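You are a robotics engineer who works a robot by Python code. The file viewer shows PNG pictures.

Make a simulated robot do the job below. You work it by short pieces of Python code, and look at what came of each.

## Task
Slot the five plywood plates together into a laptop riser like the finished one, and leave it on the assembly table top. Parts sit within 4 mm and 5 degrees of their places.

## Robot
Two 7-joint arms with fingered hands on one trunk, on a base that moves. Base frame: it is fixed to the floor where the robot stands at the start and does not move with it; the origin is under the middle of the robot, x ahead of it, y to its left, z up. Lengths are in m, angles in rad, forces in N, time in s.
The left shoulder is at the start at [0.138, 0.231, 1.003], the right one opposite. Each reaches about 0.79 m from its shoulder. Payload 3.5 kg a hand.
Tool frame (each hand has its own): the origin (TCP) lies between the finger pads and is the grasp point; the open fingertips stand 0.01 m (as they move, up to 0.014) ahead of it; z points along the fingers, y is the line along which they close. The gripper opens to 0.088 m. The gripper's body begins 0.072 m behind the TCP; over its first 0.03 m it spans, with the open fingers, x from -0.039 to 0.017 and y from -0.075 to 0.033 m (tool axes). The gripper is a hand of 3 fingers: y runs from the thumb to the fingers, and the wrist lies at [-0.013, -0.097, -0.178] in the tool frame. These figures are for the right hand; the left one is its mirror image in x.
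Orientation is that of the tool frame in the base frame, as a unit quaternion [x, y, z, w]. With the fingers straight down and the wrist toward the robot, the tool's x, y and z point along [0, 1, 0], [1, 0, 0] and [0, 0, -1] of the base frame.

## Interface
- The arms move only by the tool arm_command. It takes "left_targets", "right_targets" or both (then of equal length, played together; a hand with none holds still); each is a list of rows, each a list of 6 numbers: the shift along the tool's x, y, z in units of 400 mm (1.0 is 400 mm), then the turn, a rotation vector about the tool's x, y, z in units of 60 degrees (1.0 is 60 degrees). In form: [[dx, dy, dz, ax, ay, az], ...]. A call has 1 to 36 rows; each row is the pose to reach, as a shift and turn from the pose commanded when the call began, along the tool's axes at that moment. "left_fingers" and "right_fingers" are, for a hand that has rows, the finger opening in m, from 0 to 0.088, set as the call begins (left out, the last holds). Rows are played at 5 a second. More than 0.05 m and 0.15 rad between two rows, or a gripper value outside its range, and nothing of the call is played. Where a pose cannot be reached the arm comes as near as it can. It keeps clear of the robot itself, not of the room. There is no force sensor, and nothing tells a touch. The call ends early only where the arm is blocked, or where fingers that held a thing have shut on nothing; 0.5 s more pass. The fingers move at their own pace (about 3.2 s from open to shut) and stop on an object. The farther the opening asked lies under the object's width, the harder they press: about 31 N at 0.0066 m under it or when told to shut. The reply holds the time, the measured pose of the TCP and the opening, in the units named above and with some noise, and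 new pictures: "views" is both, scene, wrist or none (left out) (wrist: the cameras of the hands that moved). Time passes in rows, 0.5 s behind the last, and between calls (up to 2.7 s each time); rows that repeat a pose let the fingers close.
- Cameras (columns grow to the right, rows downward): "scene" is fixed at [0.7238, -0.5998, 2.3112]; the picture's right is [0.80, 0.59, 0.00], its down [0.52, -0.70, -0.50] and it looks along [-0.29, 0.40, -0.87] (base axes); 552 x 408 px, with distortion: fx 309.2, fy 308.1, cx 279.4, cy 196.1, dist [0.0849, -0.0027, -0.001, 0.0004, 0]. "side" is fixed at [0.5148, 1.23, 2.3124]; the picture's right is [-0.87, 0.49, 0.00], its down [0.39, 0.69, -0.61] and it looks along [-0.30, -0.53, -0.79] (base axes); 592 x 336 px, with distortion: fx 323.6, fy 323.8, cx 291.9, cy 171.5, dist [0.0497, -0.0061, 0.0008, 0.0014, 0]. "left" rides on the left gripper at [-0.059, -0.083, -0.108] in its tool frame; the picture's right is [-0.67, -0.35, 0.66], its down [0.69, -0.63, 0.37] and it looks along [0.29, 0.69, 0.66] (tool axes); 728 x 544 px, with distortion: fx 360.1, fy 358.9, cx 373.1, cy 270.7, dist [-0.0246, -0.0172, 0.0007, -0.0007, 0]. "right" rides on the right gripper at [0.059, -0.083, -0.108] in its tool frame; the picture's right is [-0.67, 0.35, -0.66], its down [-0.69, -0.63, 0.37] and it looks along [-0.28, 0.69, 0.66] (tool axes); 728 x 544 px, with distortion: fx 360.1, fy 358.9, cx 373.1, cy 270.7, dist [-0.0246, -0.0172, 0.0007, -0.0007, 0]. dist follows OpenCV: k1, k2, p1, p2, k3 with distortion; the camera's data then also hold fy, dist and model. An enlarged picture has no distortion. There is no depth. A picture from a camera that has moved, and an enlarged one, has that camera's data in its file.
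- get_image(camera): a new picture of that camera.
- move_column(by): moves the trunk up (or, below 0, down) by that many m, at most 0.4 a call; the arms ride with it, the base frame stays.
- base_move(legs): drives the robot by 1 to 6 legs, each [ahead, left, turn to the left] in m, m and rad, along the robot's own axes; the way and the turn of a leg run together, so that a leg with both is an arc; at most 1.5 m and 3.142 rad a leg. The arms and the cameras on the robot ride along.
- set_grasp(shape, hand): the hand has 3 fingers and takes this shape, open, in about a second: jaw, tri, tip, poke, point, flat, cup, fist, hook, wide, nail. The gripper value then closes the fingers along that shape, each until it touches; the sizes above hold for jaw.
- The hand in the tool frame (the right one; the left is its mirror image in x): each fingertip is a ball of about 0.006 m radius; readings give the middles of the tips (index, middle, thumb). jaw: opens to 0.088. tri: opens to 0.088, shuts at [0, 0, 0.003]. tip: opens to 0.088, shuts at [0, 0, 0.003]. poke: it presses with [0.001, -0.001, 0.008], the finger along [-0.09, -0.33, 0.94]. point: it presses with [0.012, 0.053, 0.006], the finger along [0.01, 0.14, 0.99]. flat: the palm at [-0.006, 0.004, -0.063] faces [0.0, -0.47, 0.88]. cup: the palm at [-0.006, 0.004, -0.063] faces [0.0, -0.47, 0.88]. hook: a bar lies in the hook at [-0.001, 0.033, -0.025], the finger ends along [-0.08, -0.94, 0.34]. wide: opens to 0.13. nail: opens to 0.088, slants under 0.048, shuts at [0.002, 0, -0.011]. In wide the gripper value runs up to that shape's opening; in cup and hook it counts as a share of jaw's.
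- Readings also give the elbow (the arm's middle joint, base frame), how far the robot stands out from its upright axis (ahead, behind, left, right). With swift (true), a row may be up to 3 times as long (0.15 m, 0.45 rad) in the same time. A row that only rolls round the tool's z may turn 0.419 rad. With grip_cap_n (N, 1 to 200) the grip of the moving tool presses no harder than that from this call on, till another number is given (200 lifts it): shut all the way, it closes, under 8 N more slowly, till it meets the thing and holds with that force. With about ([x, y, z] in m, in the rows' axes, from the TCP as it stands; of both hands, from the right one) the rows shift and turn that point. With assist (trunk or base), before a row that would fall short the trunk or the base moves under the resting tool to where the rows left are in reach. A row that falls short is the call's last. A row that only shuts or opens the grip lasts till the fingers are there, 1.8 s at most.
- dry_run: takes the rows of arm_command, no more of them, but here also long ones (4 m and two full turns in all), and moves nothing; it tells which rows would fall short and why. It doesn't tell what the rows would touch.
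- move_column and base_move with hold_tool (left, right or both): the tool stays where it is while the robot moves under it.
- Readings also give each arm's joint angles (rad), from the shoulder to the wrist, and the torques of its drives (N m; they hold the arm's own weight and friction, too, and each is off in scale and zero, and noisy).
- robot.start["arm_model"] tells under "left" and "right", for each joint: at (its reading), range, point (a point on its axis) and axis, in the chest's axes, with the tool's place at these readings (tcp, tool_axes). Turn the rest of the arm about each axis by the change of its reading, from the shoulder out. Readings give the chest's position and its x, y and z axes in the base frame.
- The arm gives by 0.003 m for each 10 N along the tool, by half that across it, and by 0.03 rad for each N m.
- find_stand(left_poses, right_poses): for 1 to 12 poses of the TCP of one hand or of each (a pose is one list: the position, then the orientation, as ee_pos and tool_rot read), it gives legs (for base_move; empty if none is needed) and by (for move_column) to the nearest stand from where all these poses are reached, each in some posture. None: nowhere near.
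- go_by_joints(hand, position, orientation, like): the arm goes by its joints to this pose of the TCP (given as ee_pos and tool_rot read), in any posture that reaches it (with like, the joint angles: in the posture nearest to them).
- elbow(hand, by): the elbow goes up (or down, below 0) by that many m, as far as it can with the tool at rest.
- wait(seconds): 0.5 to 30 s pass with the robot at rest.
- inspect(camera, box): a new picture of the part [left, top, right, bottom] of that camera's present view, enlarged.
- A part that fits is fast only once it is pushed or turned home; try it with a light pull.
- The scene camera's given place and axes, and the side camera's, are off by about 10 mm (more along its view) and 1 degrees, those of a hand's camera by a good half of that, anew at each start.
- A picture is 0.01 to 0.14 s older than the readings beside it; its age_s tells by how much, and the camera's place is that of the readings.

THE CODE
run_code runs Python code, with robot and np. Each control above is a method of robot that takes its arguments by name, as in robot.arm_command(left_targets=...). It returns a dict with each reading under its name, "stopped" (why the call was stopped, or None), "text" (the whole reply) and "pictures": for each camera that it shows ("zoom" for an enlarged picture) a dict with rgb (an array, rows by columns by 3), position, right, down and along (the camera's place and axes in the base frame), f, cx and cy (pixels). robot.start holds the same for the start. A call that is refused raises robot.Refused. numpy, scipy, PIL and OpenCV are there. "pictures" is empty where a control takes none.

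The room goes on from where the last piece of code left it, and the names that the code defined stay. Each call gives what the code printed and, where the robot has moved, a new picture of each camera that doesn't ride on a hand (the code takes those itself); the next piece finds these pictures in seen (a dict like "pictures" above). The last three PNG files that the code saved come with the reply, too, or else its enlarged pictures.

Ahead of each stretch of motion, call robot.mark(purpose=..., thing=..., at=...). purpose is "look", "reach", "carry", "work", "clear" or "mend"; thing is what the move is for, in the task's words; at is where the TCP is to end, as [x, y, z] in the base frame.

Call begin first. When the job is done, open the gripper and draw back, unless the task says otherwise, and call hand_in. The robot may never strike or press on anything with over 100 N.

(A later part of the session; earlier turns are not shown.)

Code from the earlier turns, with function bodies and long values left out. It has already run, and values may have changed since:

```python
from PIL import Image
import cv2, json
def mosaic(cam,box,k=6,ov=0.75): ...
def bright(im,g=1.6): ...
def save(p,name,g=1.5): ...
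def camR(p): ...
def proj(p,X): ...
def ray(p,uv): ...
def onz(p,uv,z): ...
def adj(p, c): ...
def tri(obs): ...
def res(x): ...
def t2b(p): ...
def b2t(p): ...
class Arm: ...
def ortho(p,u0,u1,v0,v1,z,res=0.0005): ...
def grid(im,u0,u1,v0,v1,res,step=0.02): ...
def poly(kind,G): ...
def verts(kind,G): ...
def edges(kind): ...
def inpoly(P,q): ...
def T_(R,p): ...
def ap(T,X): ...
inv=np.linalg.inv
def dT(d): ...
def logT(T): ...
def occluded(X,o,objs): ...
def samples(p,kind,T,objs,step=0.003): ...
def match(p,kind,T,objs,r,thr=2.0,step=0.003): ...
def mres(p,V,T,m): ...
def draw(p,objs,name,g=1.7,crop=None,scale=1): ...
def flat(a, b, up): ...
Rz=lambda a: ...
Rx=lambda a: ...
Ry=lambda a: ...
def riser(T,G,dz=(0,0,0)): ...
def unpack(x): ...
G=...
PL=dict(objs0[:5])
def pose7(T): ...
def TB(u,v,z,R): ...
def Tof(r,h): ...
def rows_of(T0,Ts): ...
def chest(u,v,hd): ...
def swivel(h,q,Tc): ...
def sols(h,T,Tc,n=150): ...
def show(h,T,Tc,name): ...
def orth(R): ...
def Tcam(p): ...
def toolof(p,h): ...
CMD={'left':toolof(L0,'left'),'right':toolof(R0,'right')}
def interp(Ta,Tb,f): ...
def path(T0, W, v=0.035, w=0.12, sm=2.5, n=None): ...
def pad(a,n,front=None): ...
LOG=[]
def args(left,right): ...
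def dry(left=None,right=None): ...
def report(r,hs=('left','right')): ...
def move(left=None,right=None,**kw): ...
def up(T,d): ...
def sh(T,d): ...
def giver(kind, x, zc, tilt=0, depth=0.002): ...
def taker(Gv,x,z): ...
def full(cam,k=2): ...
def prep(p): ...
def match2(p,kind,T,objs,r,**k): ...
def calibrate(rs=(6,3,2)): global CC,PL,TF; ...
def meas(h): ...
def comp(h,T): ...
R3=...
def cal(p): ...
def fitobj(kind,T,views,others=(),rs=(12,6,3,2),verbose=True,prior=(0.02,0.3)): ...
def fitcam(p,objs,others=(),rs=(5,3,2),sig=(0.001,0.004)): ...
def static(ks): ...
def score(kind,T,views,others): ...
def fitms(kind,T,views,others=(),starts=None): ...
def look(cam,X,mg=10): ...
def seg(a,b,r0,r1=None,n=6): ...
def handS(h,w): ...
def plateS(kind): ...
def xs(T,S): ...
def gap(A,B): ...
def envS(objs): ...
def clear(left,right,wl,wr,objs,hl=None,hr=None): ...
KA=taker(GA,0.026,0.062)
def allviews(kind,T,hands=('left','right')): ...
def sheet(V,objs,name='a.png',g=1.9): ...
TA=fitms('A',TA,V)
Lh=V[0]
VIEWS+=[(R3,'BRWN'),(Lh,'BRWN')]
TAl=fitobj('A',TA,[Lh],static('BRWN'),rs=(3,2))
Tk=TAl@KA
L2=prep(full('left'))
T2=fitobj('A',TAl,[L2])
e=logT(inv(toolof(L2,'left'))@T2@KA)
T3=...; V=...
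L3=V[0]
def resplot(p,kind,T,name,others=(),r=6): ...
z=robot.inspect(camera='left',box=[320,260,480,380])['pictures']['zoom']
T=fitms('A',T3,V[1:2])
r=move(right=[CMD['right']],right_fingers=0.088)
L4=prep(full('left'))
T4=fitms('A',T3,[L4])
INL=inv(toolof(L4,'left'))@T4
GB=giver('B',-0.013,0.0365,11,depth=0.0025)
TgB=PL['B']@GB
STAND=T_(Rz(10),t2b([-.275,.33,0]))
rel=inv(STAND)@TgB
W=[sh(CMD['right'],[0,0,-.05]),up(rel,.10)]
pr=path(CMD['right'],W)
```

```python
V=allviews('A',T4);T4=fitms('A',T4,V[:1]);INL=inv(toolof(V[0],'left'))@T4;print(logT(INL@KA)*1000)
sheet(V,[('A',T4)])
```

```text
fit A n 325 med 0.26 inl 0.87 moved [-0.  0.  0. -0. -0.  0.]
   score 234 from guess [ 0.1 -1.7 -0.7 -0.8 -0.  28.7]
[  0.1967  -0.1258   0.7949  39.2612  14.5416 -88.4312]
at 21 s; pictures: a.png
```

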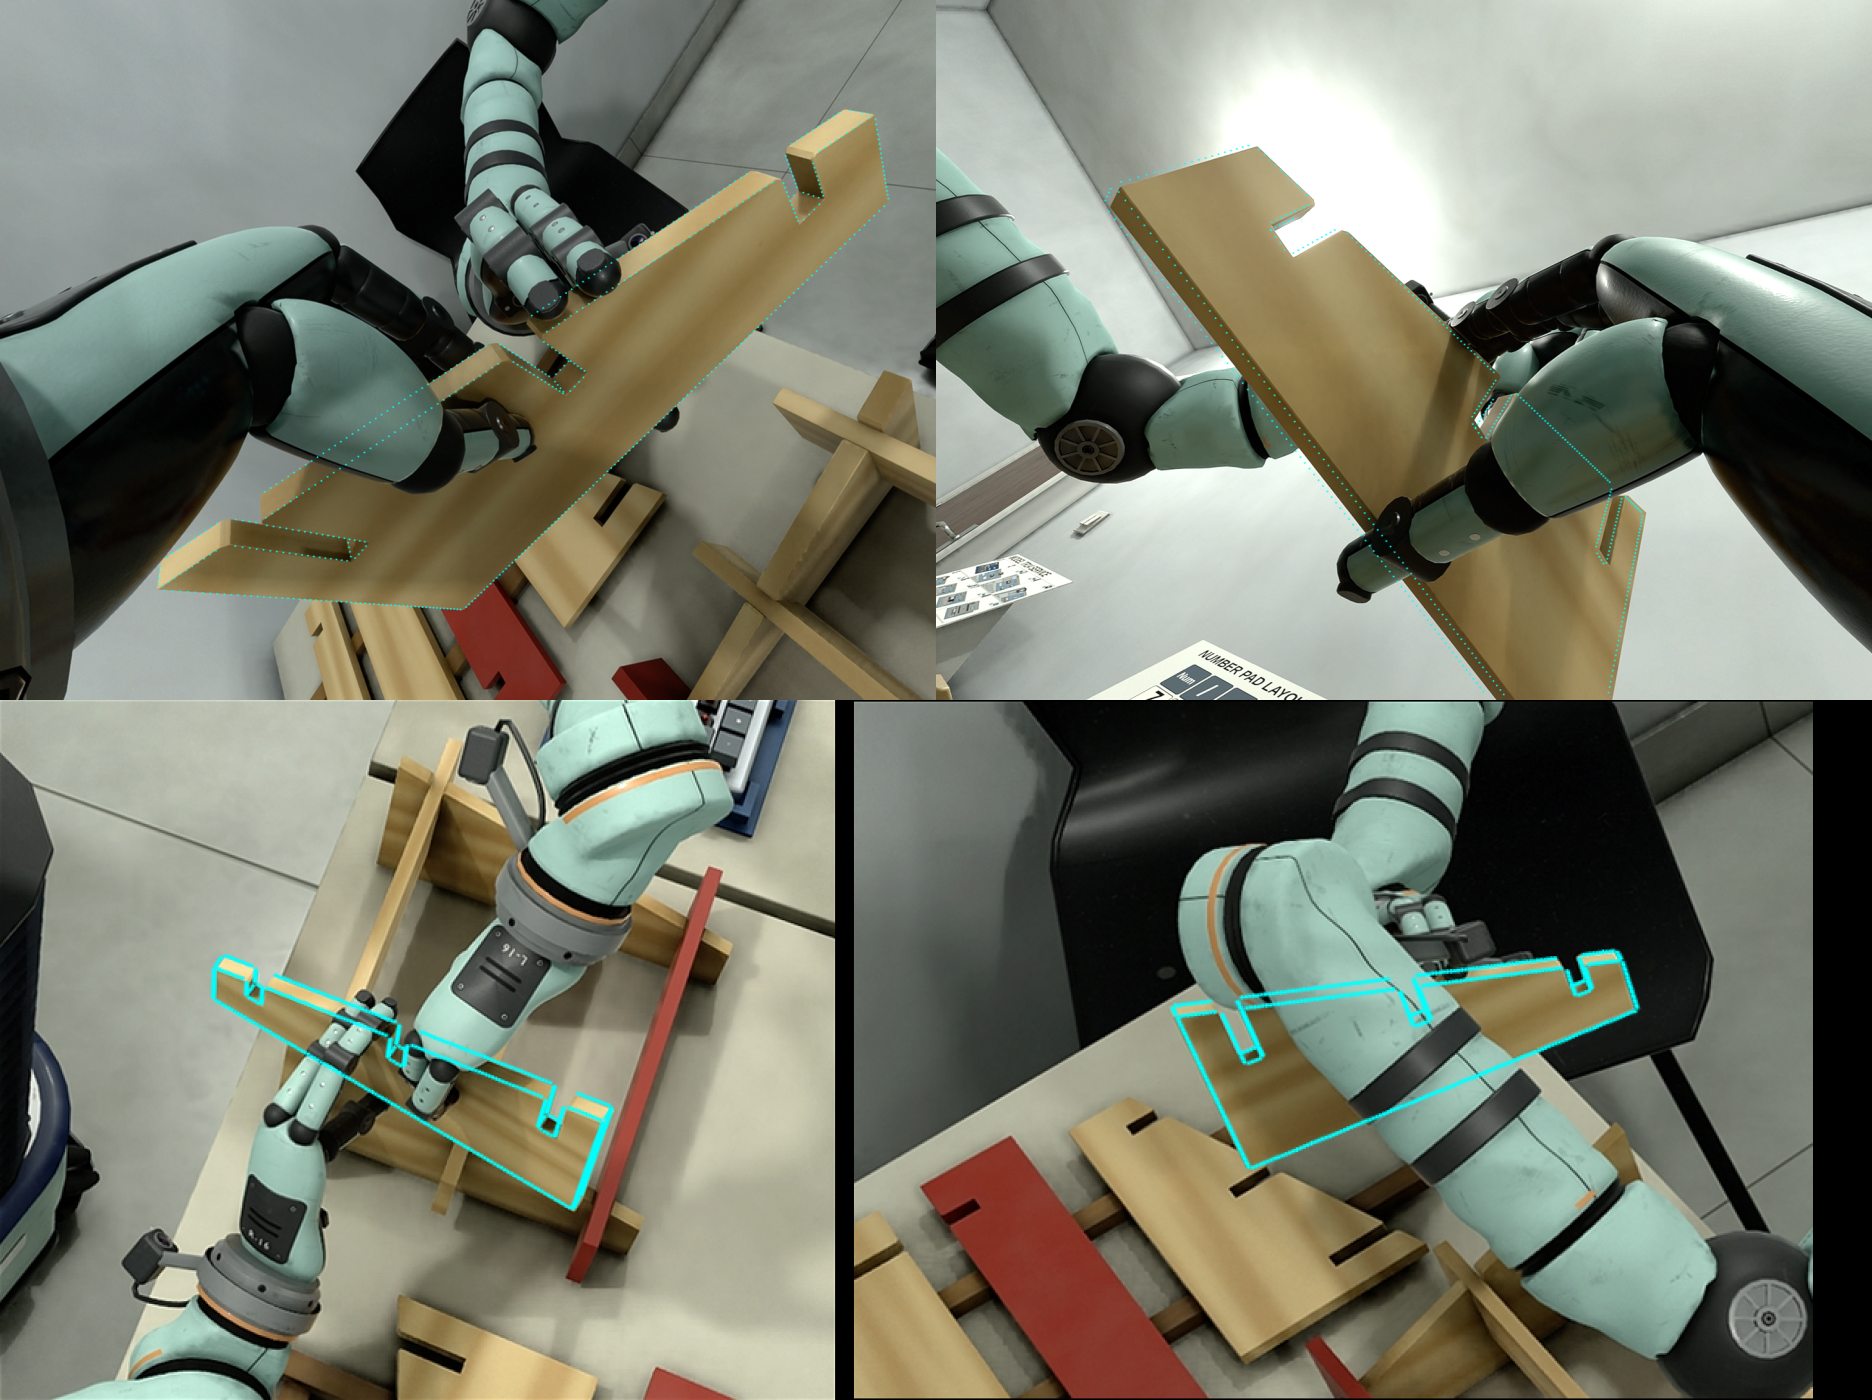

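```python
robot.mark(purpose='clear',thing='first side plate',at=list(map(float,up(rel,.10)[:3,3])))
r=move(right=pr)
if not r['stopped']:
    b0=r['robot x, y, heading']
    robot.mark(purpose='carry',thing='first side plate',at=list(map(float,t2b([.5,.485,.862]))))
    rb=robot.base_move(legs=[[0.1596,-0.1153,0.1735]]);print(rb['text'])
    b1=rb['robot x, y, heading'];Tb=lambda b:T_(Rz(np.degrees(b[2])),[b[0],b[1],0])
    D=Tb(b1)@inv(Tb(b0))
    for h in CMD: CMD[h]=D@CMD[h]
    report(rb);print(b2t([b1[0],b1[1],0]),np.degrees(b1[2]))
```

```text
t 26.1 stopped None chest [0.0795, -0.0004, 0.9929] [("right joints allow a turn about the tool's z of", [1.745, -0.524])]
right uvz [0.0413 0.2329 0.9213] err mm/mrad [ 0.1 -1.9 -2.5  0.6 -1.  -0. ] grip 0.0856 
   q [1.819, 1.227, -0.974, 2.292, -2.435, 1.834, -2.464] tq [10.89, 3.64, 4.61, -0.79, -0.38, -0.22, 0.07] elbow [-0.1692 -0.0348  1.0493] 
   tips [[0.0051, 0.0495, 0.0021], [-0.0091, 0.0495, 0.0038], [-0.0003, -0.0499, 0.0012]]
time_s: 28.3
left_ee_pos: [0.7105, -0.0041, 1.0435]
left_tool_rot: [0.997, 0.071, 0.006, -0.005]
left_grip_width: 0.0002
left_shape: jaw
left_fingertips: [[-0.006, 0.008, 0.0032], [0.0108, 0.0071, 0.003], [-0.0028, -0.0069, 0.0009]]
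left_joint angles: [1.92, 0.635, -0.579, 1.344, 2.464, -2.1, 0.337]
left_joint torques: [15.39, 4.33, 5.58, 0.51, 0.02, 0.41, -0.05]
left_elbow: [0.5465, 0.249, 1.0398]
right_ee_pos: [0.6808, -0.1273, 0.9212]
right_tool_rot: [0.545, 0.839, 0.001, 0.002]
right_grip_width: 0.0856
right_shape: jaw
right_fingertips: [[0.0051, 0.0495, 0.0021], [-0.0091, 0.0495, 0.0038], [-0.0003, -0.0499, 0.0012]]
right_joint angles: [1.819, 1.227, -0.974, 2.293, -2.436, 1.833, -2.464]
right_joint torques: [10.16, 3.18, 4.62, -1.07, -0.41, -0.34, 0.06]
right_elbow: [0.6002, -0.4591, 1.0538]
trunk travel left (down, up): [-0.088, 0.367]
robot x, y, heading: [0.1711, -0.1024, 0.175]
stands out: [0.618, 0.248, 0.353, 0.497]
chest position: [0.247, -0.0865, 0.9936]
chest axes: [[0.9218, 0.1663, -0.3502], [-0.1774, 0.9841, 0.0003], [0.3447, 0.0618, 0.9367]]
left uvz [0.2742 0.2879 1.0423] err mm/mrad [-4.7 -2.1 -1.4  1.3  1.6 -8.7] grip 0.0002 
   q [1.92, 0.635, -0.579, 1.344, 2.464, -2.1, 0.337] tq [15.39, 4.33, 5.58, 0.51, 0.02, 0.41, -0.05] elbow [0.1806 0.5748 1.0398] 
   tips [[-0.006, 0.008, 0.0032], [0.0108, 0.0071, 0.003], [-0.0028, -0.0069, 0.0009]]
right uvz [0.2145 0.1786 0.9222] err mm/mrad [ 5.4 -4.  -3.3 -2.2 -1.9 -4.5] grip 0.0856 
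   q [1.819, 1.227, -0.974, 2.293, -2.436, 1.833, -2.464] tq [10.16, 3.18, 4.62, -1.07, -0.41, -0.34, 0.06] elbow [ 0.0545 -0.124   1.0538] 
   tips [[0.0051, 0.0495, 0.0021], [-0.0091, 0.0495, 0.0038], [-0.0003, -0.0499, 0.0012]]
[-0.2711  0.3291  0.    ] 10.026761414789405
at 28 s; pictures: scene, side
```

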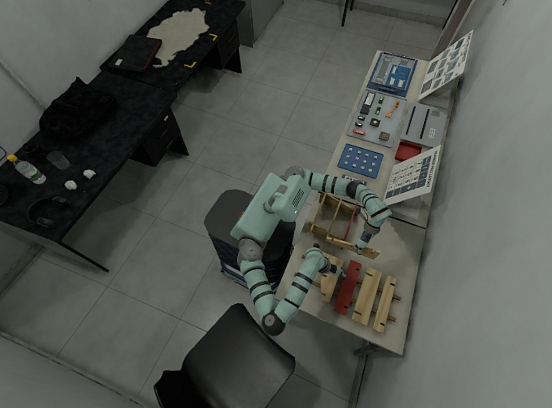

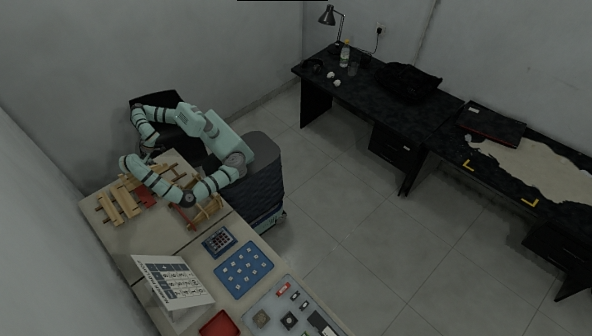

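```python
CMD['left']=meas('left')@inv(dT(np.array([-1,-.9,-1.4,-2.3,.8,-6.8])/1000));CMD['right']=meas('right')@inv(dT(np.array([.1,-1.9,-2.5,.6,-1,0])/1000))
T5=meas('left')@INL;V=allviews('A',T5);T5=fitms('A',T5,V[:1]);INL=inv(toolof(V[0],'left'))@T5;print(logT(INL@KA)*1000)
for p in V[:2]: fitcam(p,static('BRWN'),[('A',T5)],rs=(10,6,3,2),sig=(.005,.01))
sheet(V,[('A',T5)]+static('BRWN'))
```

```text
fit A n 344 med 0.23 inl 0.81 moved [-0.  -0.  -0.   0.2 -0.   0.1]
   score 242 from guess [-1.8  2.   0.6 50.4 28.7 14.1]
[   0.2309    0.6311    1.1034   88.2124  -16.0903 -103.4234]
cam left n 663 med 0.16 dv [-0.48  1.86 -0.78  1.91 -1.02 -0.47]
cam right n 1112 med 0.12 dv [-0.18  0.86  1.93 -0.57  0.76  0.79]
at 28 s; pictures: a.png
```

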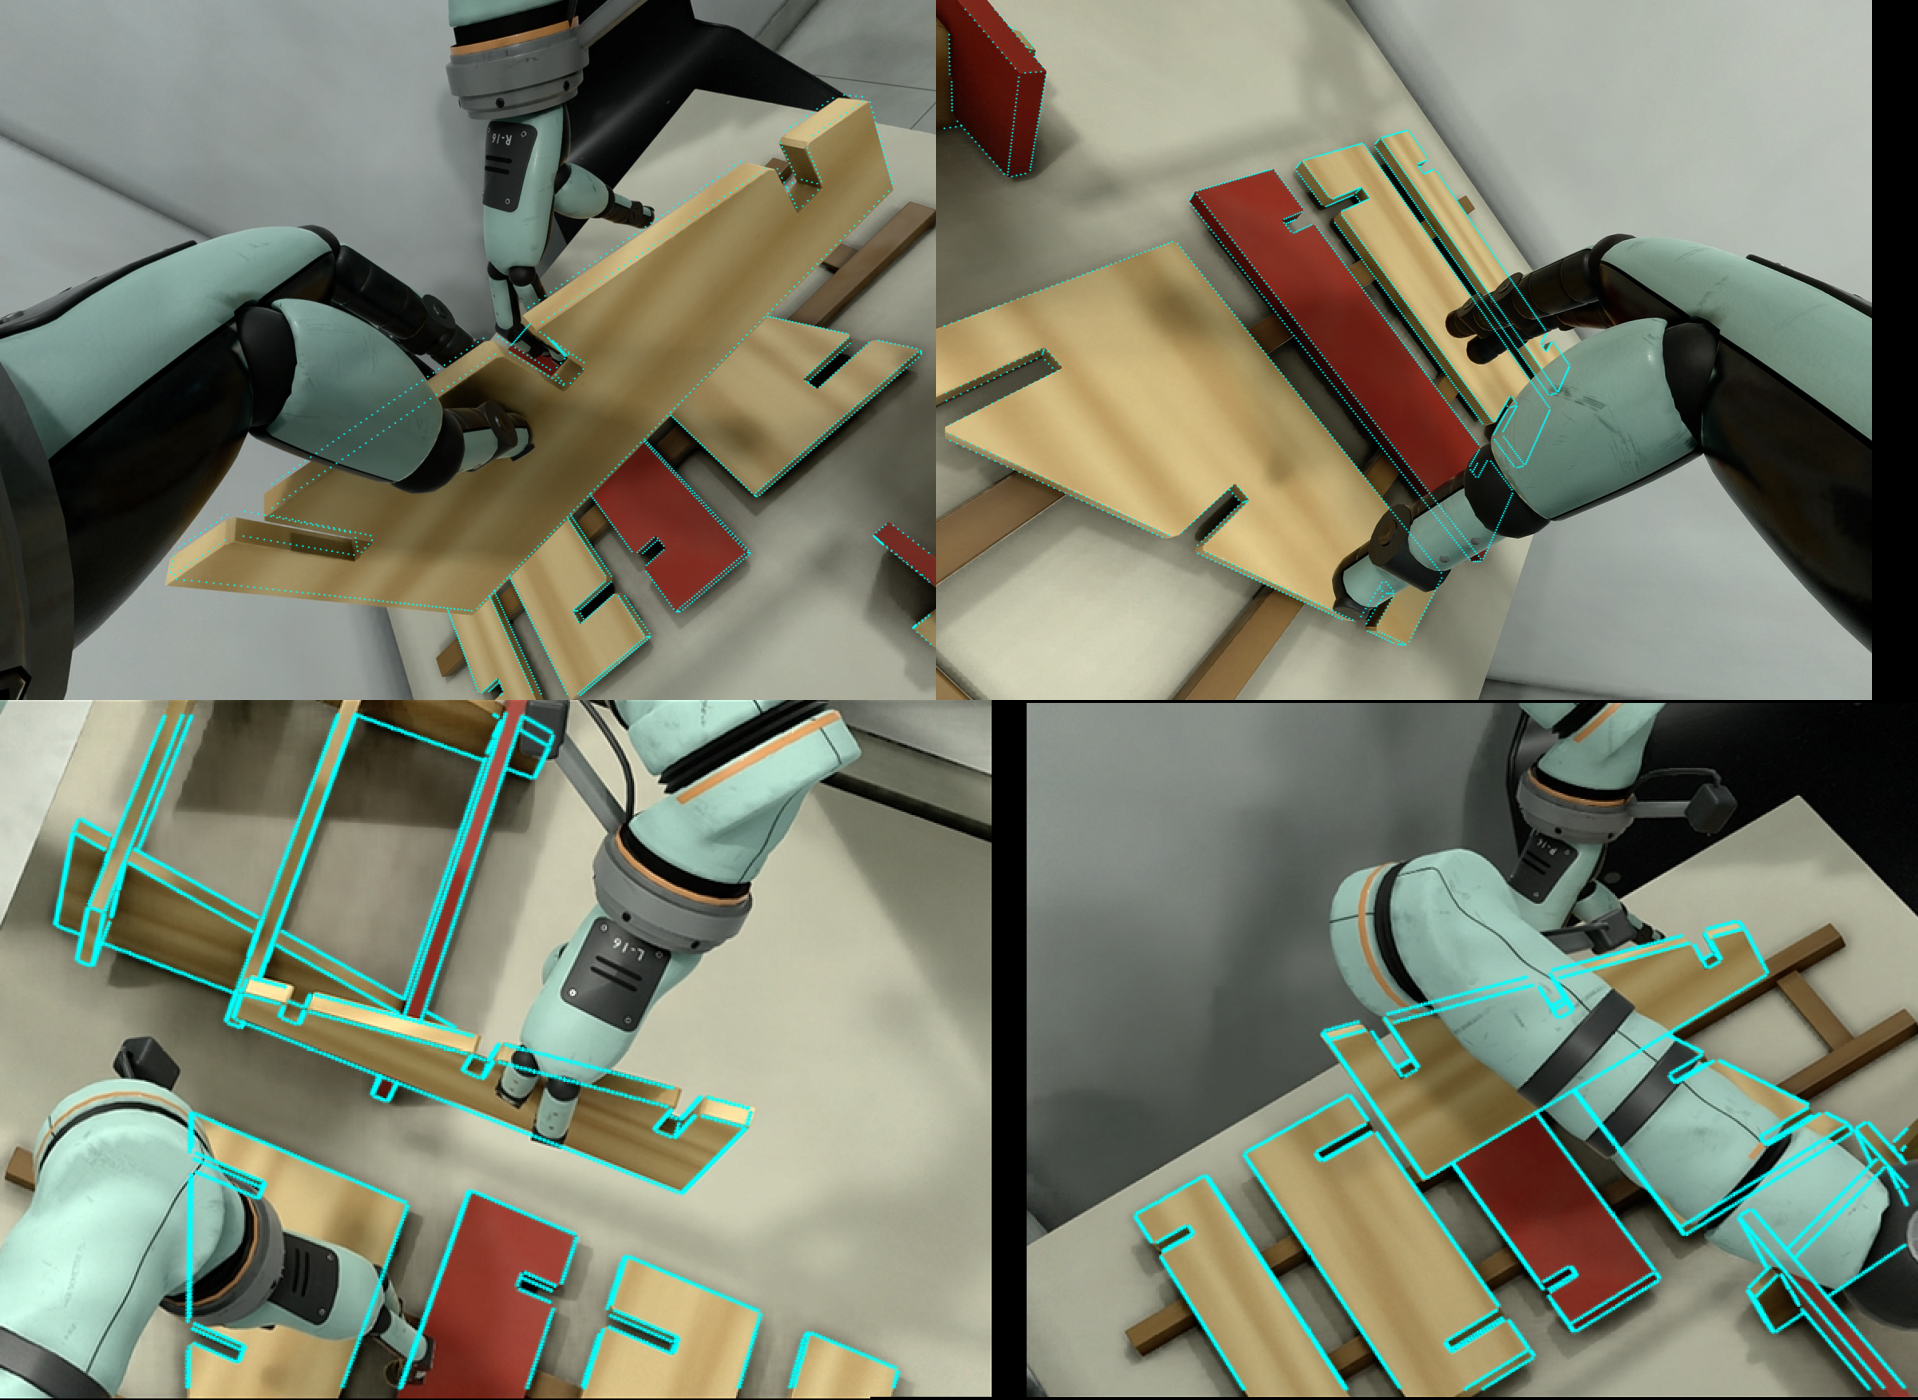

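```python
ZT=0.8002
TRIS=TB(.405,.46,ZT,Rz(90))
GOAL=dict(riser(TRIS,G));print({k:b2t(T[:3,3]) for k,T in GOAL.items()})
Tp=GOAL['A']@inv(INL)
pl=path(CMD['left'],[up(Tp,.07),(up(Tp,.02),.02)])
clear(pl,None,.004,.088,static('BRWN'),hl=('A',INL))
if dry(pl):
    robot.mark(purpose='carry',thing='first side plate',at=list(map(float,Tp[:3,3])))
    r=move(left=pl)
    def settle(h='left',n=8):
        # takes pictures until the room is at rest
        for i in range(n): robot.get_image(camera=h)
    def held(kind,INL,K,stat,extra=()):
        settle();T=meas('left')@INL;V=allviews(kind,T,('left',)+tuple(extra));T=fitms(kind,T,V[:1],stat);I=inv(toolof(V[0],'left'))@T
        print('in hand',np.round(logT(I@K)*1000,1))
        Tf=fitobj(kind,T,V[-2:],stat,rs=(6,3,2,1.5))
        print('to goal: hand cam',np.round(logT(inv(GOAL[kind])@T)*1000,1),'fixed cams',np.round(logT(inv(GOAL[kind])@Tf)*1000,1))
        sheet(V,[(kind,Tf)]+stat);return V,T,Tf,I
    V,T6,T6f,INL=held('A',INL,KA,static('BRWN'))
```

```text
{'A': array([0.5   , 0.46  , 0.8002]), 'B': array([0.31  , 0.46  , 0.8002]), 'R': array([0.405 , 0.375 , 0.8079]), 'N': array([0.405 , 0.46  , 0.8298]), 'W': array([0.405 , 0.545 , 0.8358])}
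hand-hand [86, 93, 106, 122, 140, 158, 177, 198, 220, 231, 233, 237, 243, 249, 253, 252, 248, 246, 246]
L-R with loads [51, 56, 67, 83, 85, 82, 83, 87, 99, 118, 142, 170, 201, 233, 253, 252, 248, 246, 246]
L-env [116, 113, 110, 102, 96, 93, 94, 100, 93, 86, 78, 72, 66, 64, 60, 52, 43, 39, 39]
R-env [89, 89, 89, 89, 89, 89, 89, 89, 89, 89, 89, 89, 89, 89, 89, 89, 89, 89, 89]
DRY 19 0 every row is in reach
t 32.6 stopped None chest [0.2478, -0.0868, 0.9943] [("left joints allow a turn about the tool's z of", [1.222, -1.396])]
left uvz [0.4973 0.4903 0.8843] err mm/mrad [ 4.3 -2.3 -1.1 -3.9 -5.8 -6.5] grip 0.0001 
   q [1.557, 0.862, -0.674, 1.281, 1.321, -1.595, 1.058] tq [16.22, 6.24, 6.35, 1.7, -0.41, 0.17, 0.02] elbow [0.1585 0.6665 0.9573] 
   tips [[-0.0049, 0.0048, 0.0023], [0.0129, 0.0073, 0.0034], [0.0013, -0.0092, 0.0024]]
fit A n 62 med 0.22 inl 0.71 moved [ 0.1 -0.3  0.  -5.  -0.9 -1.8]
   score 31 from guess [  2.7  -8.6  -1.9 -92.7 -78.9 -52.1]
in hand [ -1.5   4.8   1.7  -0.8  65.2 -48.4]
fit A n 189 med 0.3 inl 0.8 moved [ 7.7 -0.3 10.9 24.4 24.8 25.5]
to goal: hand cam [  6.8  -7.1  19.3 -96.  -72.6 -45.8] fixed cams [ 13.8  -6.6  30.8 -71.9 -47.1 -20.6]
at 33 s; pictures: scene, side, a.png
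```

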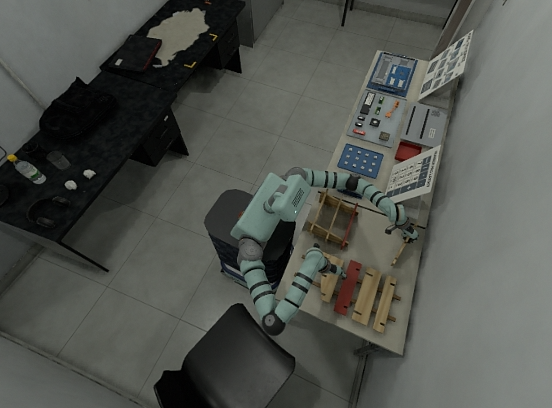

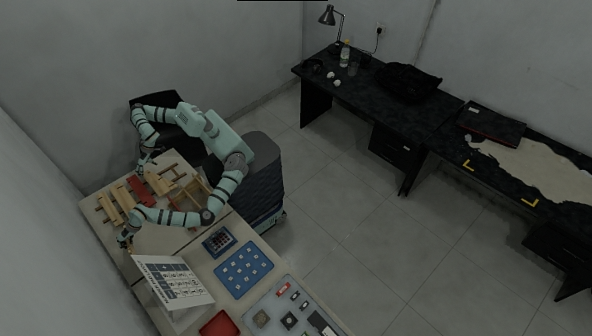

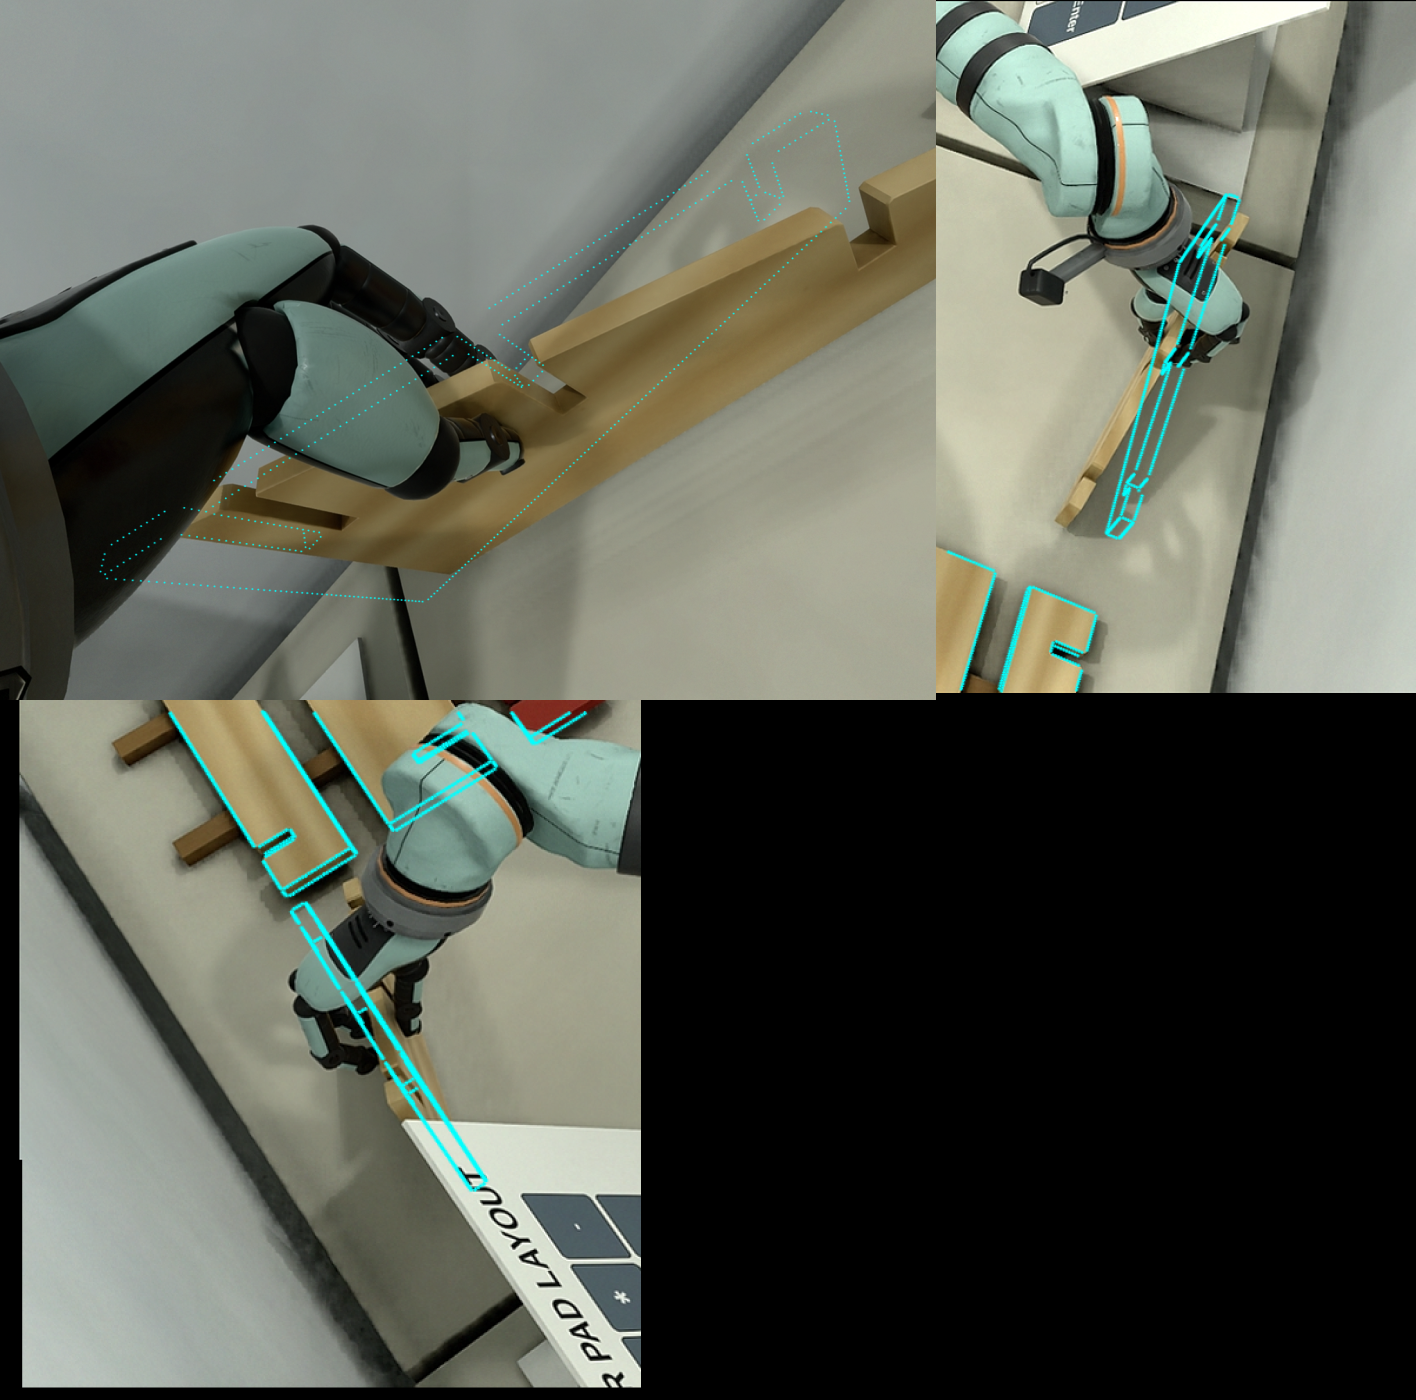

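```python
def coarse(kind,p,K,stat,h='left',span=(.3,.15,.3),top=4):
    q=cal(p);Tt=toolof(p,h);T0=Tt@inv(K)
    g=p['fl'];gx=cv2.Sobel(g,cv2.CV_32F,1,0)/8;gy=cv2.Sobel(g,cv2.CV_32F,0,1)/8
    mag=np.sqrt((gx**2+gy**2).sum(2));E=(mag>3.5)&(p['dw']<3)
    Dm=np.minimum(cv2.distanceTransform((~E).astype(np.uint8),cv2.DIST_L2,3),25)
    I,J,F=samples(q,kind,T0,[(kind,T0)]);Vv=verts(kind,G);X=ap(inv(K),Vv[I]*(1-F)+Vv[J]*F);H,W=Dm.shape;o=[]
    for a in np.arange(-span[0],span[0]+.01,.04):
        for b in np.arange(-span[1],span[1]+.01,.025):
            for c in np.arange(-span[2],span[2]+.01,.02):
                D=dT(np.r_[0,0,0,a,b,c]);u=np.clip(proj(q,ap(Tt@D,X)).astype(int),0,[W-1,H-1]);o.append((Dm[u[:,1],u[:,0]].mean(),a,b,c))
    o.sort();best=None
    for x in o[:top*3:3]:
        T1=fitobj(kind,Tt@dT(np.r_[0,0,0,x[1:]])@inv(K),[p],stat,verbose=False,rs=(12,8,5,3,2));sc=score(kind,T1,[p],stat)
        if best is None or sc>best[0]: best=(sc,T1)
    print('score',round(best[0]));return fitobj(kind,best[1],[p],stat,rs=(2,1.5))
def held(kind,INL,K,stat,extra=()):
    settle();p=prep(full('left'));T=coarse(kind,p,K,stat);I=inv(toolof(p,'left'))@T;V=[p]+allviews(kind,T,tuple(extra))
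    print('in hand',np.round(logT(I@K)*1000,1))
    Tf=fitobj(kind,T,V[-2:],stat,rs=(4,3,2,1.5),prior=(.002,.005))
    print('to goal: hand cam',np.round(logT(inv(GOAL[kind])@T)*1000,1),'fixed cams',np.round(logT(inv(GOAL[kind])@Tf)*1000,1))
    sheet(V,[(kind,T)]+stat);return V,T,Tf,I
V,T6,T6f,INL=held('A',INL,KA,static('BRWN'),('right',))
for h,r_,_,_ in LOG: print(r_['time_s'],r_['left_grip_width'],r_['left_fingertips'],r_['right_grip_width'],r_['right_fingertips'])
```

```text
score 186
fit A n 294 med 0.24 inl 0.89 moved [ 0.  0.  0.  0.  0. -0.]
in hand [  3.4  -0.6   0.6  52.7  -7.3 134.8]
fit A n 422 med 0.24 inl 0.86 moved [ 0.1 -1.4 -2.5 -9.6 11.5  9.5]
to goal: hand cam [   8.9    6.5   21.1  -38.1  -11.3 -231.9] fixed cams [   8.7    5.    18.7  -46.3    1.5 -222.6]
3.4 0.0876 [[-0.0045, 0.0485, 0.0023], [0.0088, 0.0501, 0.0029], [0.0001, -0.0496, 0.001]] 0.0816 [[0.0048, 0.0448, 0.0044], [-0.009, 0.0476, 0.0027], [0.0002, -0.0482, 0.0018]]
5.0 0.0876 [[-0.0045, 0.0485, 0.0023], [0.0088, 0.0501, 0.0029], [0.0001, -0.0496, 0.001]] 0.0816 [[0.0048, 0.0448, 0.0044], [-0.009, 0.0476, 0.0027], [0.0002, -0.0482, 0.0018]]
6.4 0.0876 [[-0.0045, 0.0485, 0.0023], [0.0088, 0.0501, 0.0029], [0.0001, -0.0496, 0.001]] 0.0762 [[0.0051, 0.0414, 0.0054], [-0.0087, 0.0435, 0.0029], [-0.0002, -0.0387, 0.0043]]
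7.9 0.0876 [[-0.0045, 0.0485, 0.0023], [0.0088, 0.0501, 0.0029], [0.0001, -0.0496, 0.001]] 0.0763 [[0.0051, 0.0414, 0.0054], [-0.0087, 0.0435, 0.0029], [-0.0002, -0.0387, 0.0043]]
12.9 0.0392 [[-0.0055, 0.0258, 0.003], [0.0091, 0.0259, 0.0031], [0.0004, -0.0261, 0.0028]] 0.0767 [[0.0063, 0.0397, 0.0055], [-0.0093, 0.0421, 0.0043], [-0.0002, -0.0387, 0.0043]]
12.9 0.0392 [[-0.0055, 0.0258, 0.003], [0.0091, 0.0259, 0.0031], [0.0004, -0.0261, 0.0028]] 0.0767 [[0.0063, 0.0397, 0.0055], [-0.0093, 0.0421, 0.0043], [-0.0002, -0.0387, 0.0043]]
14.7 0.0392 [[-0.0055, 0.0258, 0.003], [0.0091, 0.0259, 0.0031], [0.0004, -0.0261, 0.0028]] 0.0768 [[0.0047, 0.0401, 0.0056], [-0.0099, 0.0422, 0.0039], [-0.0005, -0.0401, 0.0028]]
17.0 0.0014 [[-0.0068, 0.0069, 0.0037], [0.0045, 0.007, 0.0034], [-0.0017, -0.0077, 0.0008]] 0.0768 [[0.0047, 0.0401, 0.0056], [-0.0099, 0.0422, 0.0039], [-0.0005, -0.0401, 0.0028]]
19.5 0.0007 [[-0.0039, 0.0076, 0.0037], [0.0057, 0.0069, 0.0028], [-0.0017, -0.0077, 0.0008]] 0.0819 [[0.0053, 0.041, 0.0052], [-0.0093, 0.0474, 0.0043], [-0.0002, -0.0456, 0.003]]
26.1 0.0003 [[-0.0072, 0.0068, 0.0041], [0.0099, 0.0091, 0.0041], [-0.0003, -0.0077, 0.0023]] 0.0856 [[0.0051, 0.0495, 0.0021], [-0.0091, 0.0495, 0.0038], [-0.0003, -0.0499, 0.0012]]
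28.3 0.0002 [[-0.006, 0.008, 0.0032], [0.0108, 0.0071, 0.003], [-0.0028, -0.0069, 0.0009]] 0.0856 [[0.0051, 0.0495, 0.0021], [-0.0091, 0.0495, 0.0038], [-0.0003, -0.0499, 0.0012]]
28.3 0.0002 [[-0.006, 0.008, 0.0032], [0.0108, 0.0071, 0.003], [-0.0028, -0.0069, 0.0009]] 0.0856 [[0.0051, 0.0495, 0.0021], [-0.0091, 0.0495, 0.0038], [-0.0003, -0.0499, 0.0012]]
32.6 0.0001 [[-0.0049, 0.0048, 0.0023], [0.0129, 0.0073, 0.0034], [0.0013, -0.0092, 0.0024]] 0.0856 [[0.0051, 0.0495, 0.0021], [-0.0091, 0.0495, 0.0038], [-0.0003, -0.0499, 0.0012]]
at 33 s; pictures: a.png
```

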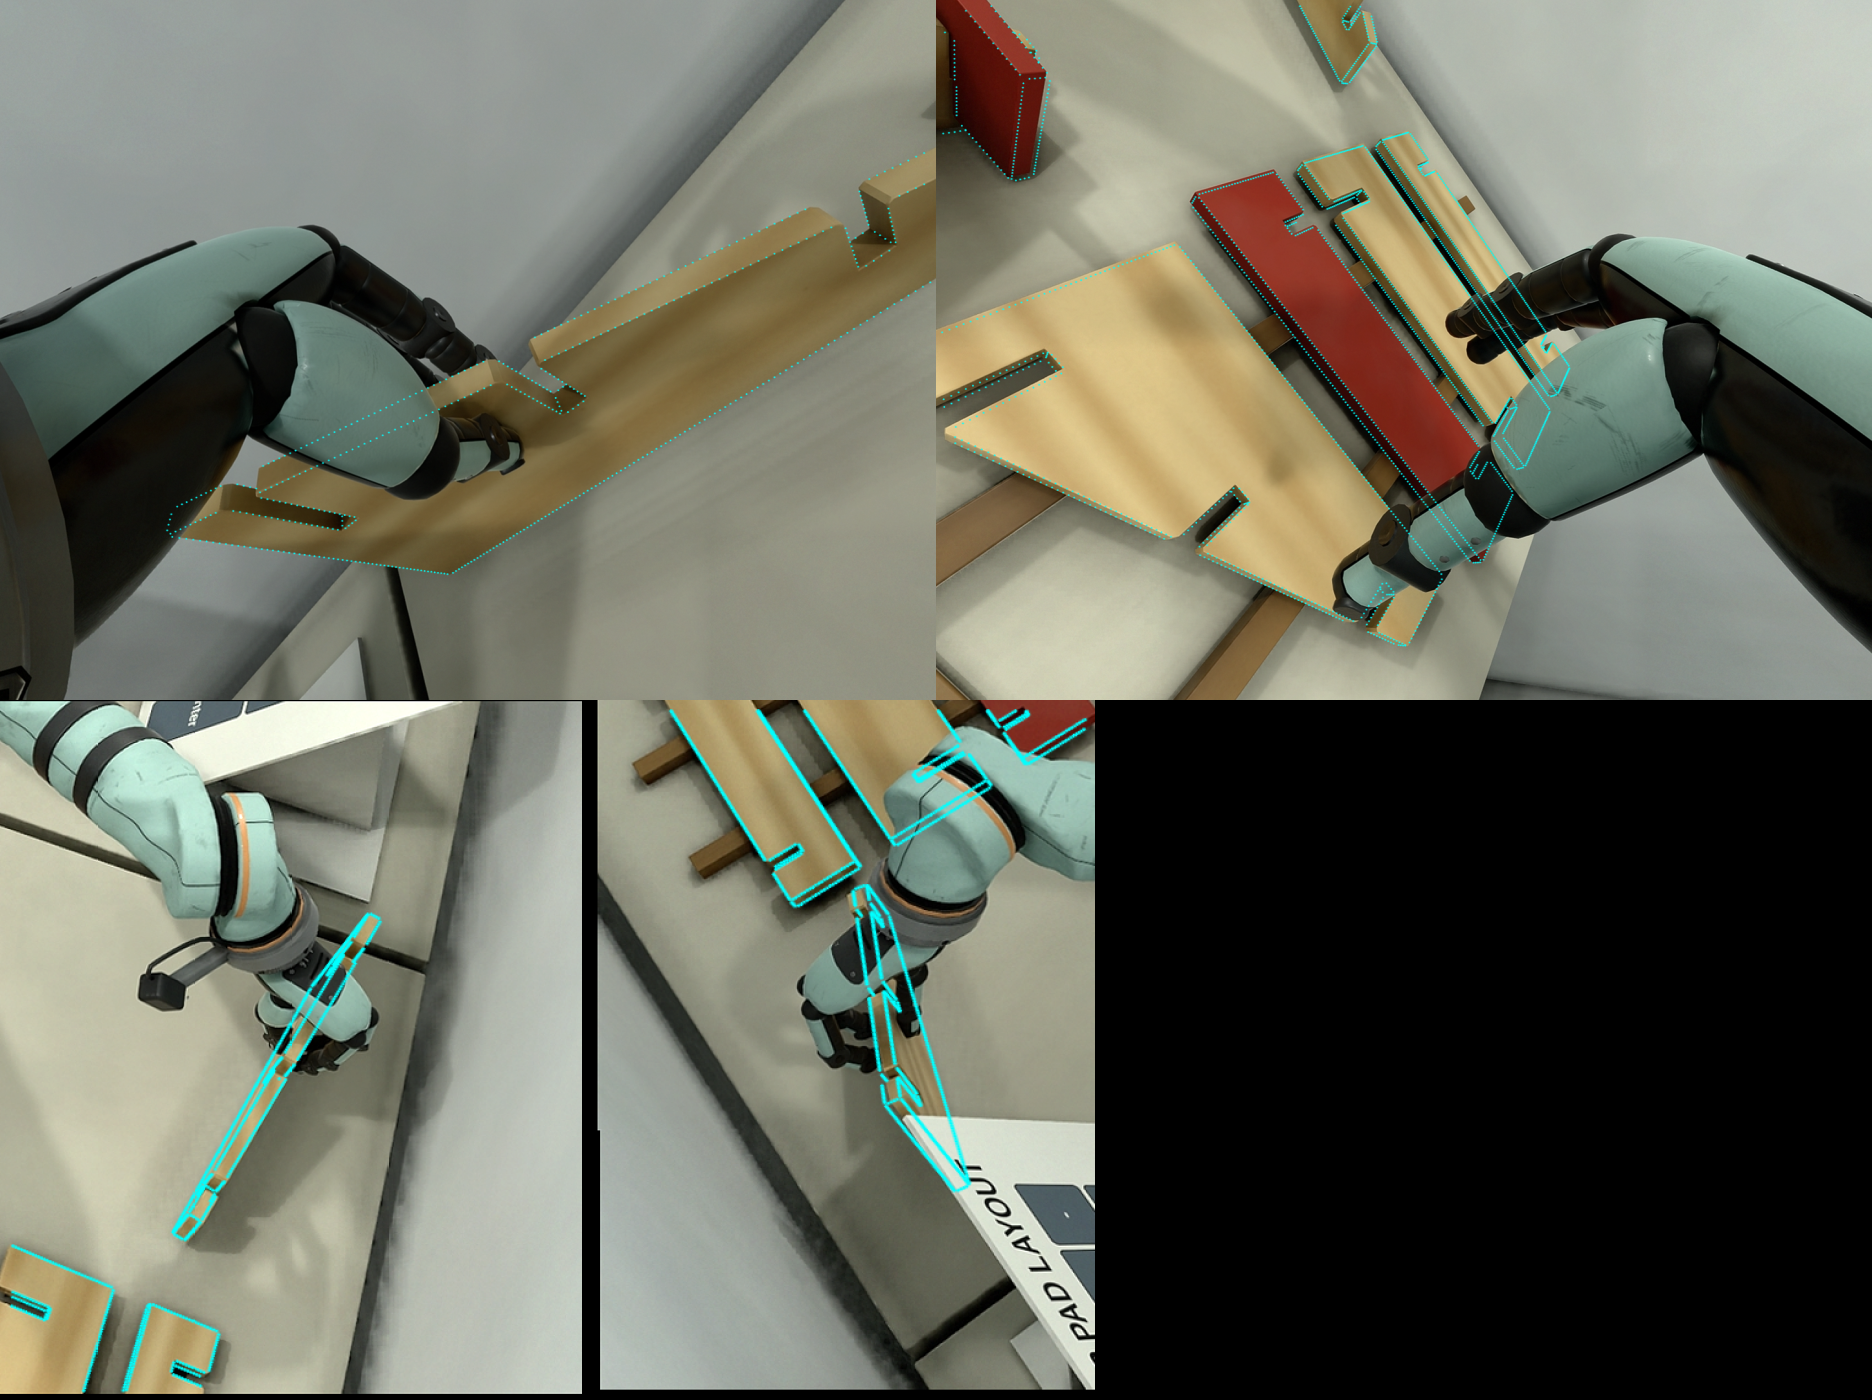

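```python
Tp=GOAL['A']@inv(INL)
pl=path(CMD['left'],[comp('left',up(Tp,.007))],v=0.008,w=0.07)
r=move(left=pl,grip_cap_n=10)
V,T6,T6f,INL=held('A',INL,KA,static('BRWN'),('right',))
```

```text
t 34.4 stopped None chest [0.2478, -0.0869, 0.9943] [("left joints allow a turn about the tool's z of", [1.222, -1.047])]
left uvz [0.5035 0.4823 0.8694] err mm/mrad [ 3.6  0.  -0.6 -1.  -0.8 -3.2] grip 0.0025 
   q [1.604, 0.784, -0.726, 1.199, 1.264, -1.723, 1.332] tq [16.95, 6.22, 5.84, 1.94, -0.43, 0.16, 0.0] elbow [0.1708 0.6421 0.9634] 
   tips [[-0.0052, 0.0057, 0.0039], [0.0084, 0.007, 0.0024], [0.0004, -0.0107, 0.0026]]
score 214
fit A n 333 med 0.25 inl 0.86 moved [ 0.  0.  0.  0. -0.  0.]
in hand [ 1.3 -1.3  1.2  0.1  0.  -9.4]
fit A n 496 med 0.14 inl 0.95 moved [ 0.6  1.3 -0.1  3.   0.5 -1.1]
to goal: hand cam [ -1.4  -8.7   5.8 -49.4 -11.9 141. ] fixed cams [ -1.   -7.3   5.7 -46.5 -11.2 139.9]
at 34 s; pictures: scene, side, a.png
```

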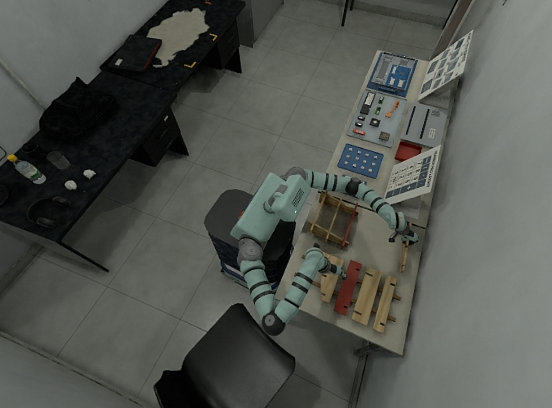

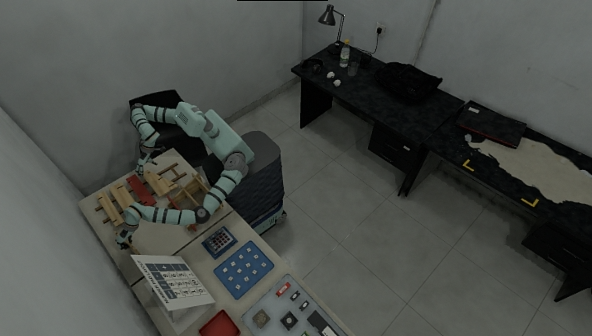

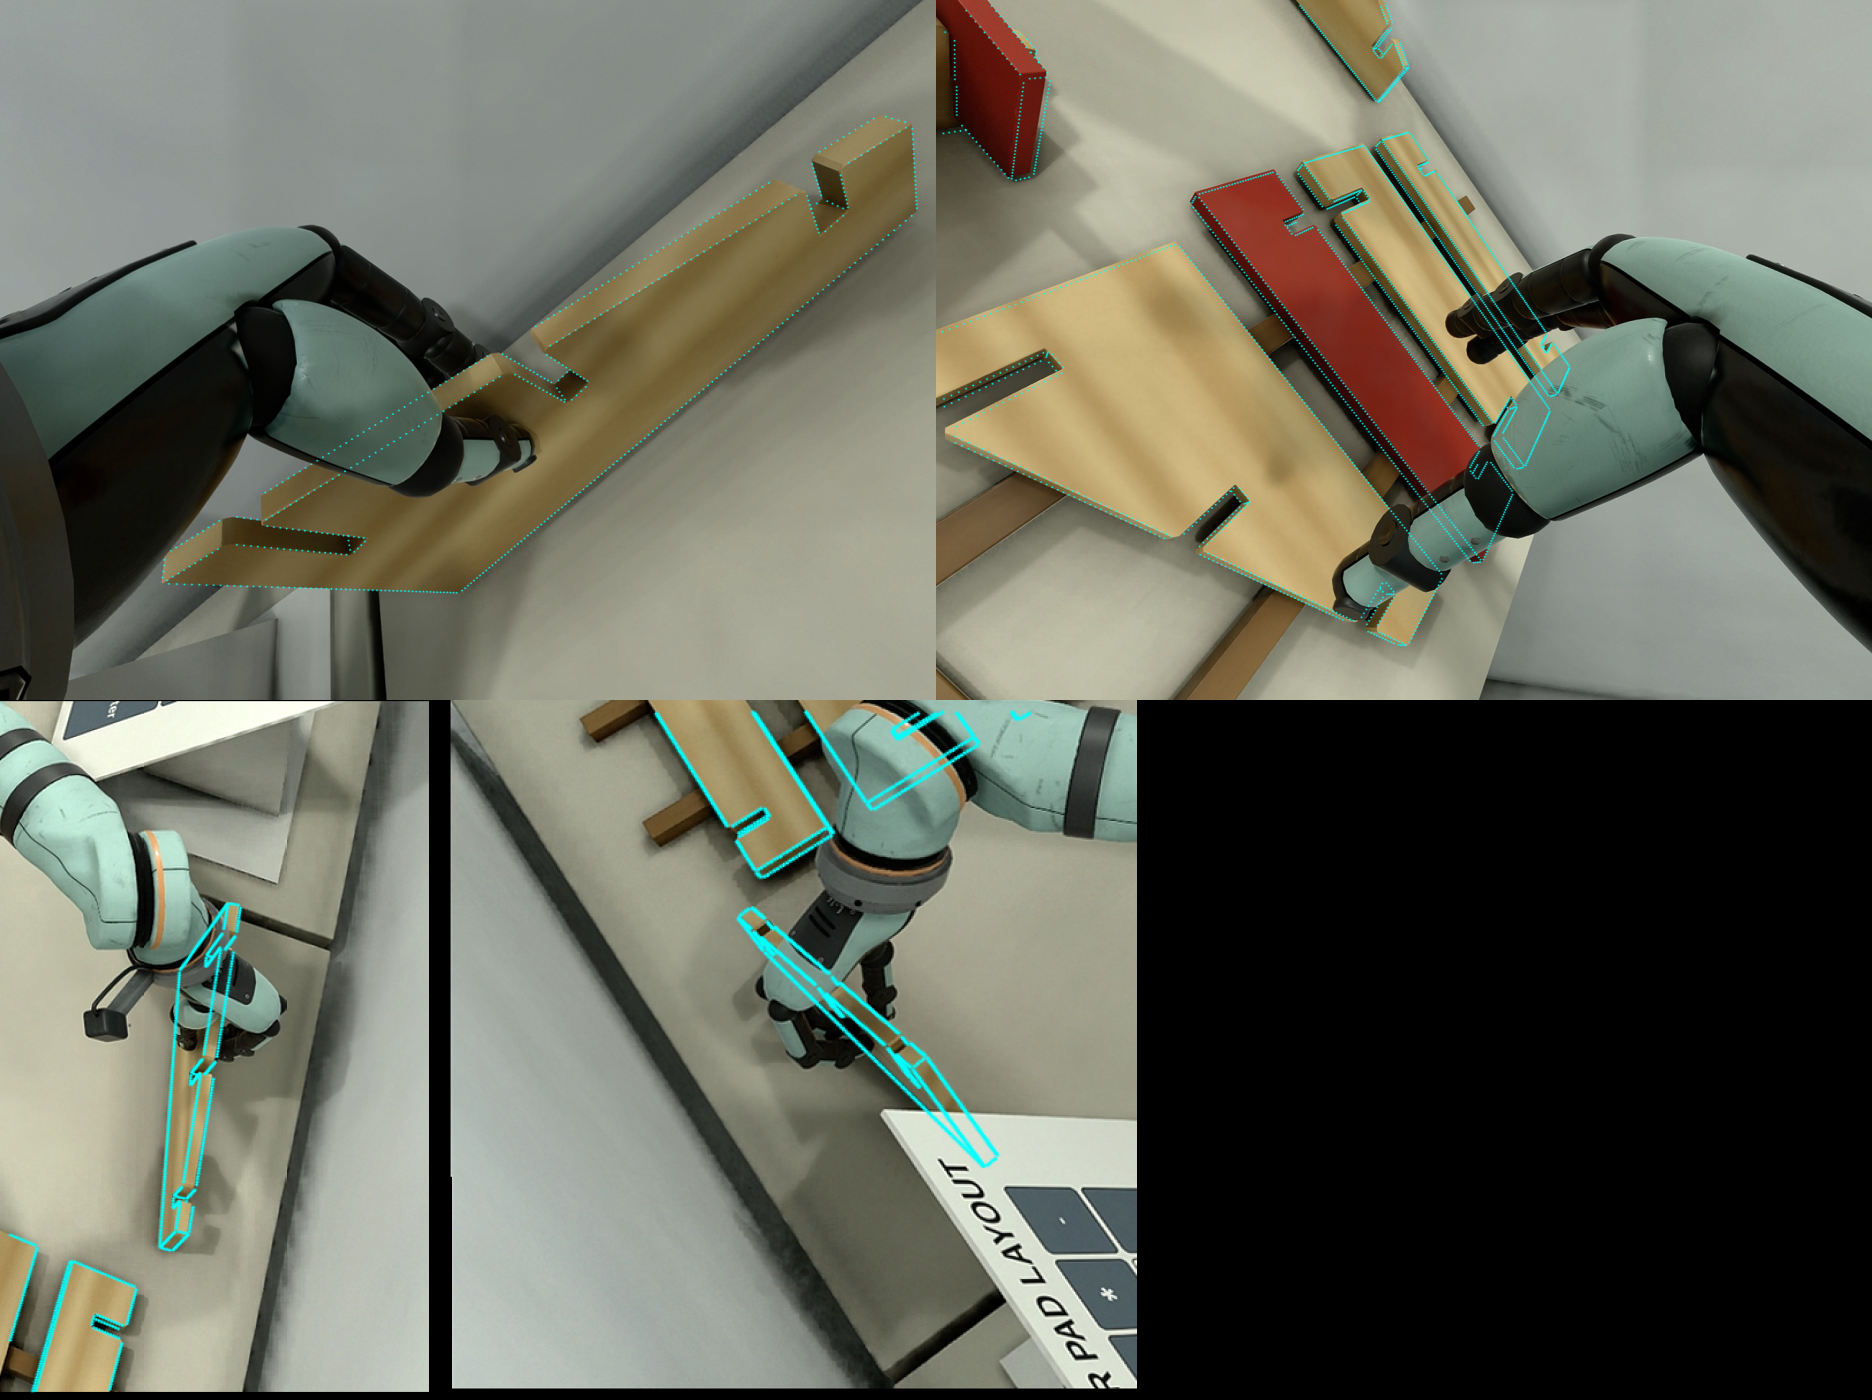

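```python
def corr(Tnow,Tgoal,h='left'): return Tgoal@inv(Tnow)@CMD[h]
pl=path(CMD['left'],[corr(T6f,up(GOAL['A'],.002))],v=0.005,w=0.06)
r=move(left=pl)
V,T6,T6f,INL=held('A',INL,KA,static('BRWN'),('right',))
```

```text
t 35.8 stopped None chest [0.2478, -0.0869, 0.9943] [("left joints allow a turn about the tool's z of", [1.047, -1.047])]
left uvz [0.5002 0.4848 0.8664] err mm/mrad [ 4.3 -2.2 -1.5  2.2 -4.  -9.3] grip 0.0025 
   q [1.592, 0.796, -0.691, 1.166, 1.342, -1.674, 1.141] tq [17.18, 5.53, 5.87, 1.72, -0.42, 0.25, -0.01] elbow [0.1664 0.6487 0.9588] 
   tips [[-0.0052, 0.0057, 0.0039], [0.0084, 0.007, 0.0024], [0.0004, -0.0107, 0.0026]]
score 224
fit A n 332 med 0.24 inl 0.85 moved [-0.  -0.  -0.   0.   0.1 -0. ]
in hand [  1.4  -1.2   1.3   4.9   3.2 -13.2]
fit A n 495 med 0.14 inl 0.93 moved [-0.4  0.7  0.4  1.6  0.9 -1.1]
to goal: hand cam [ 0.2  1.   3.   5.  -0.5 11. ] fixed cams [-0.2  1.8  3.3  6.5  0.4  9.9]
at 36 s; pictures: scene, side, a.png
```

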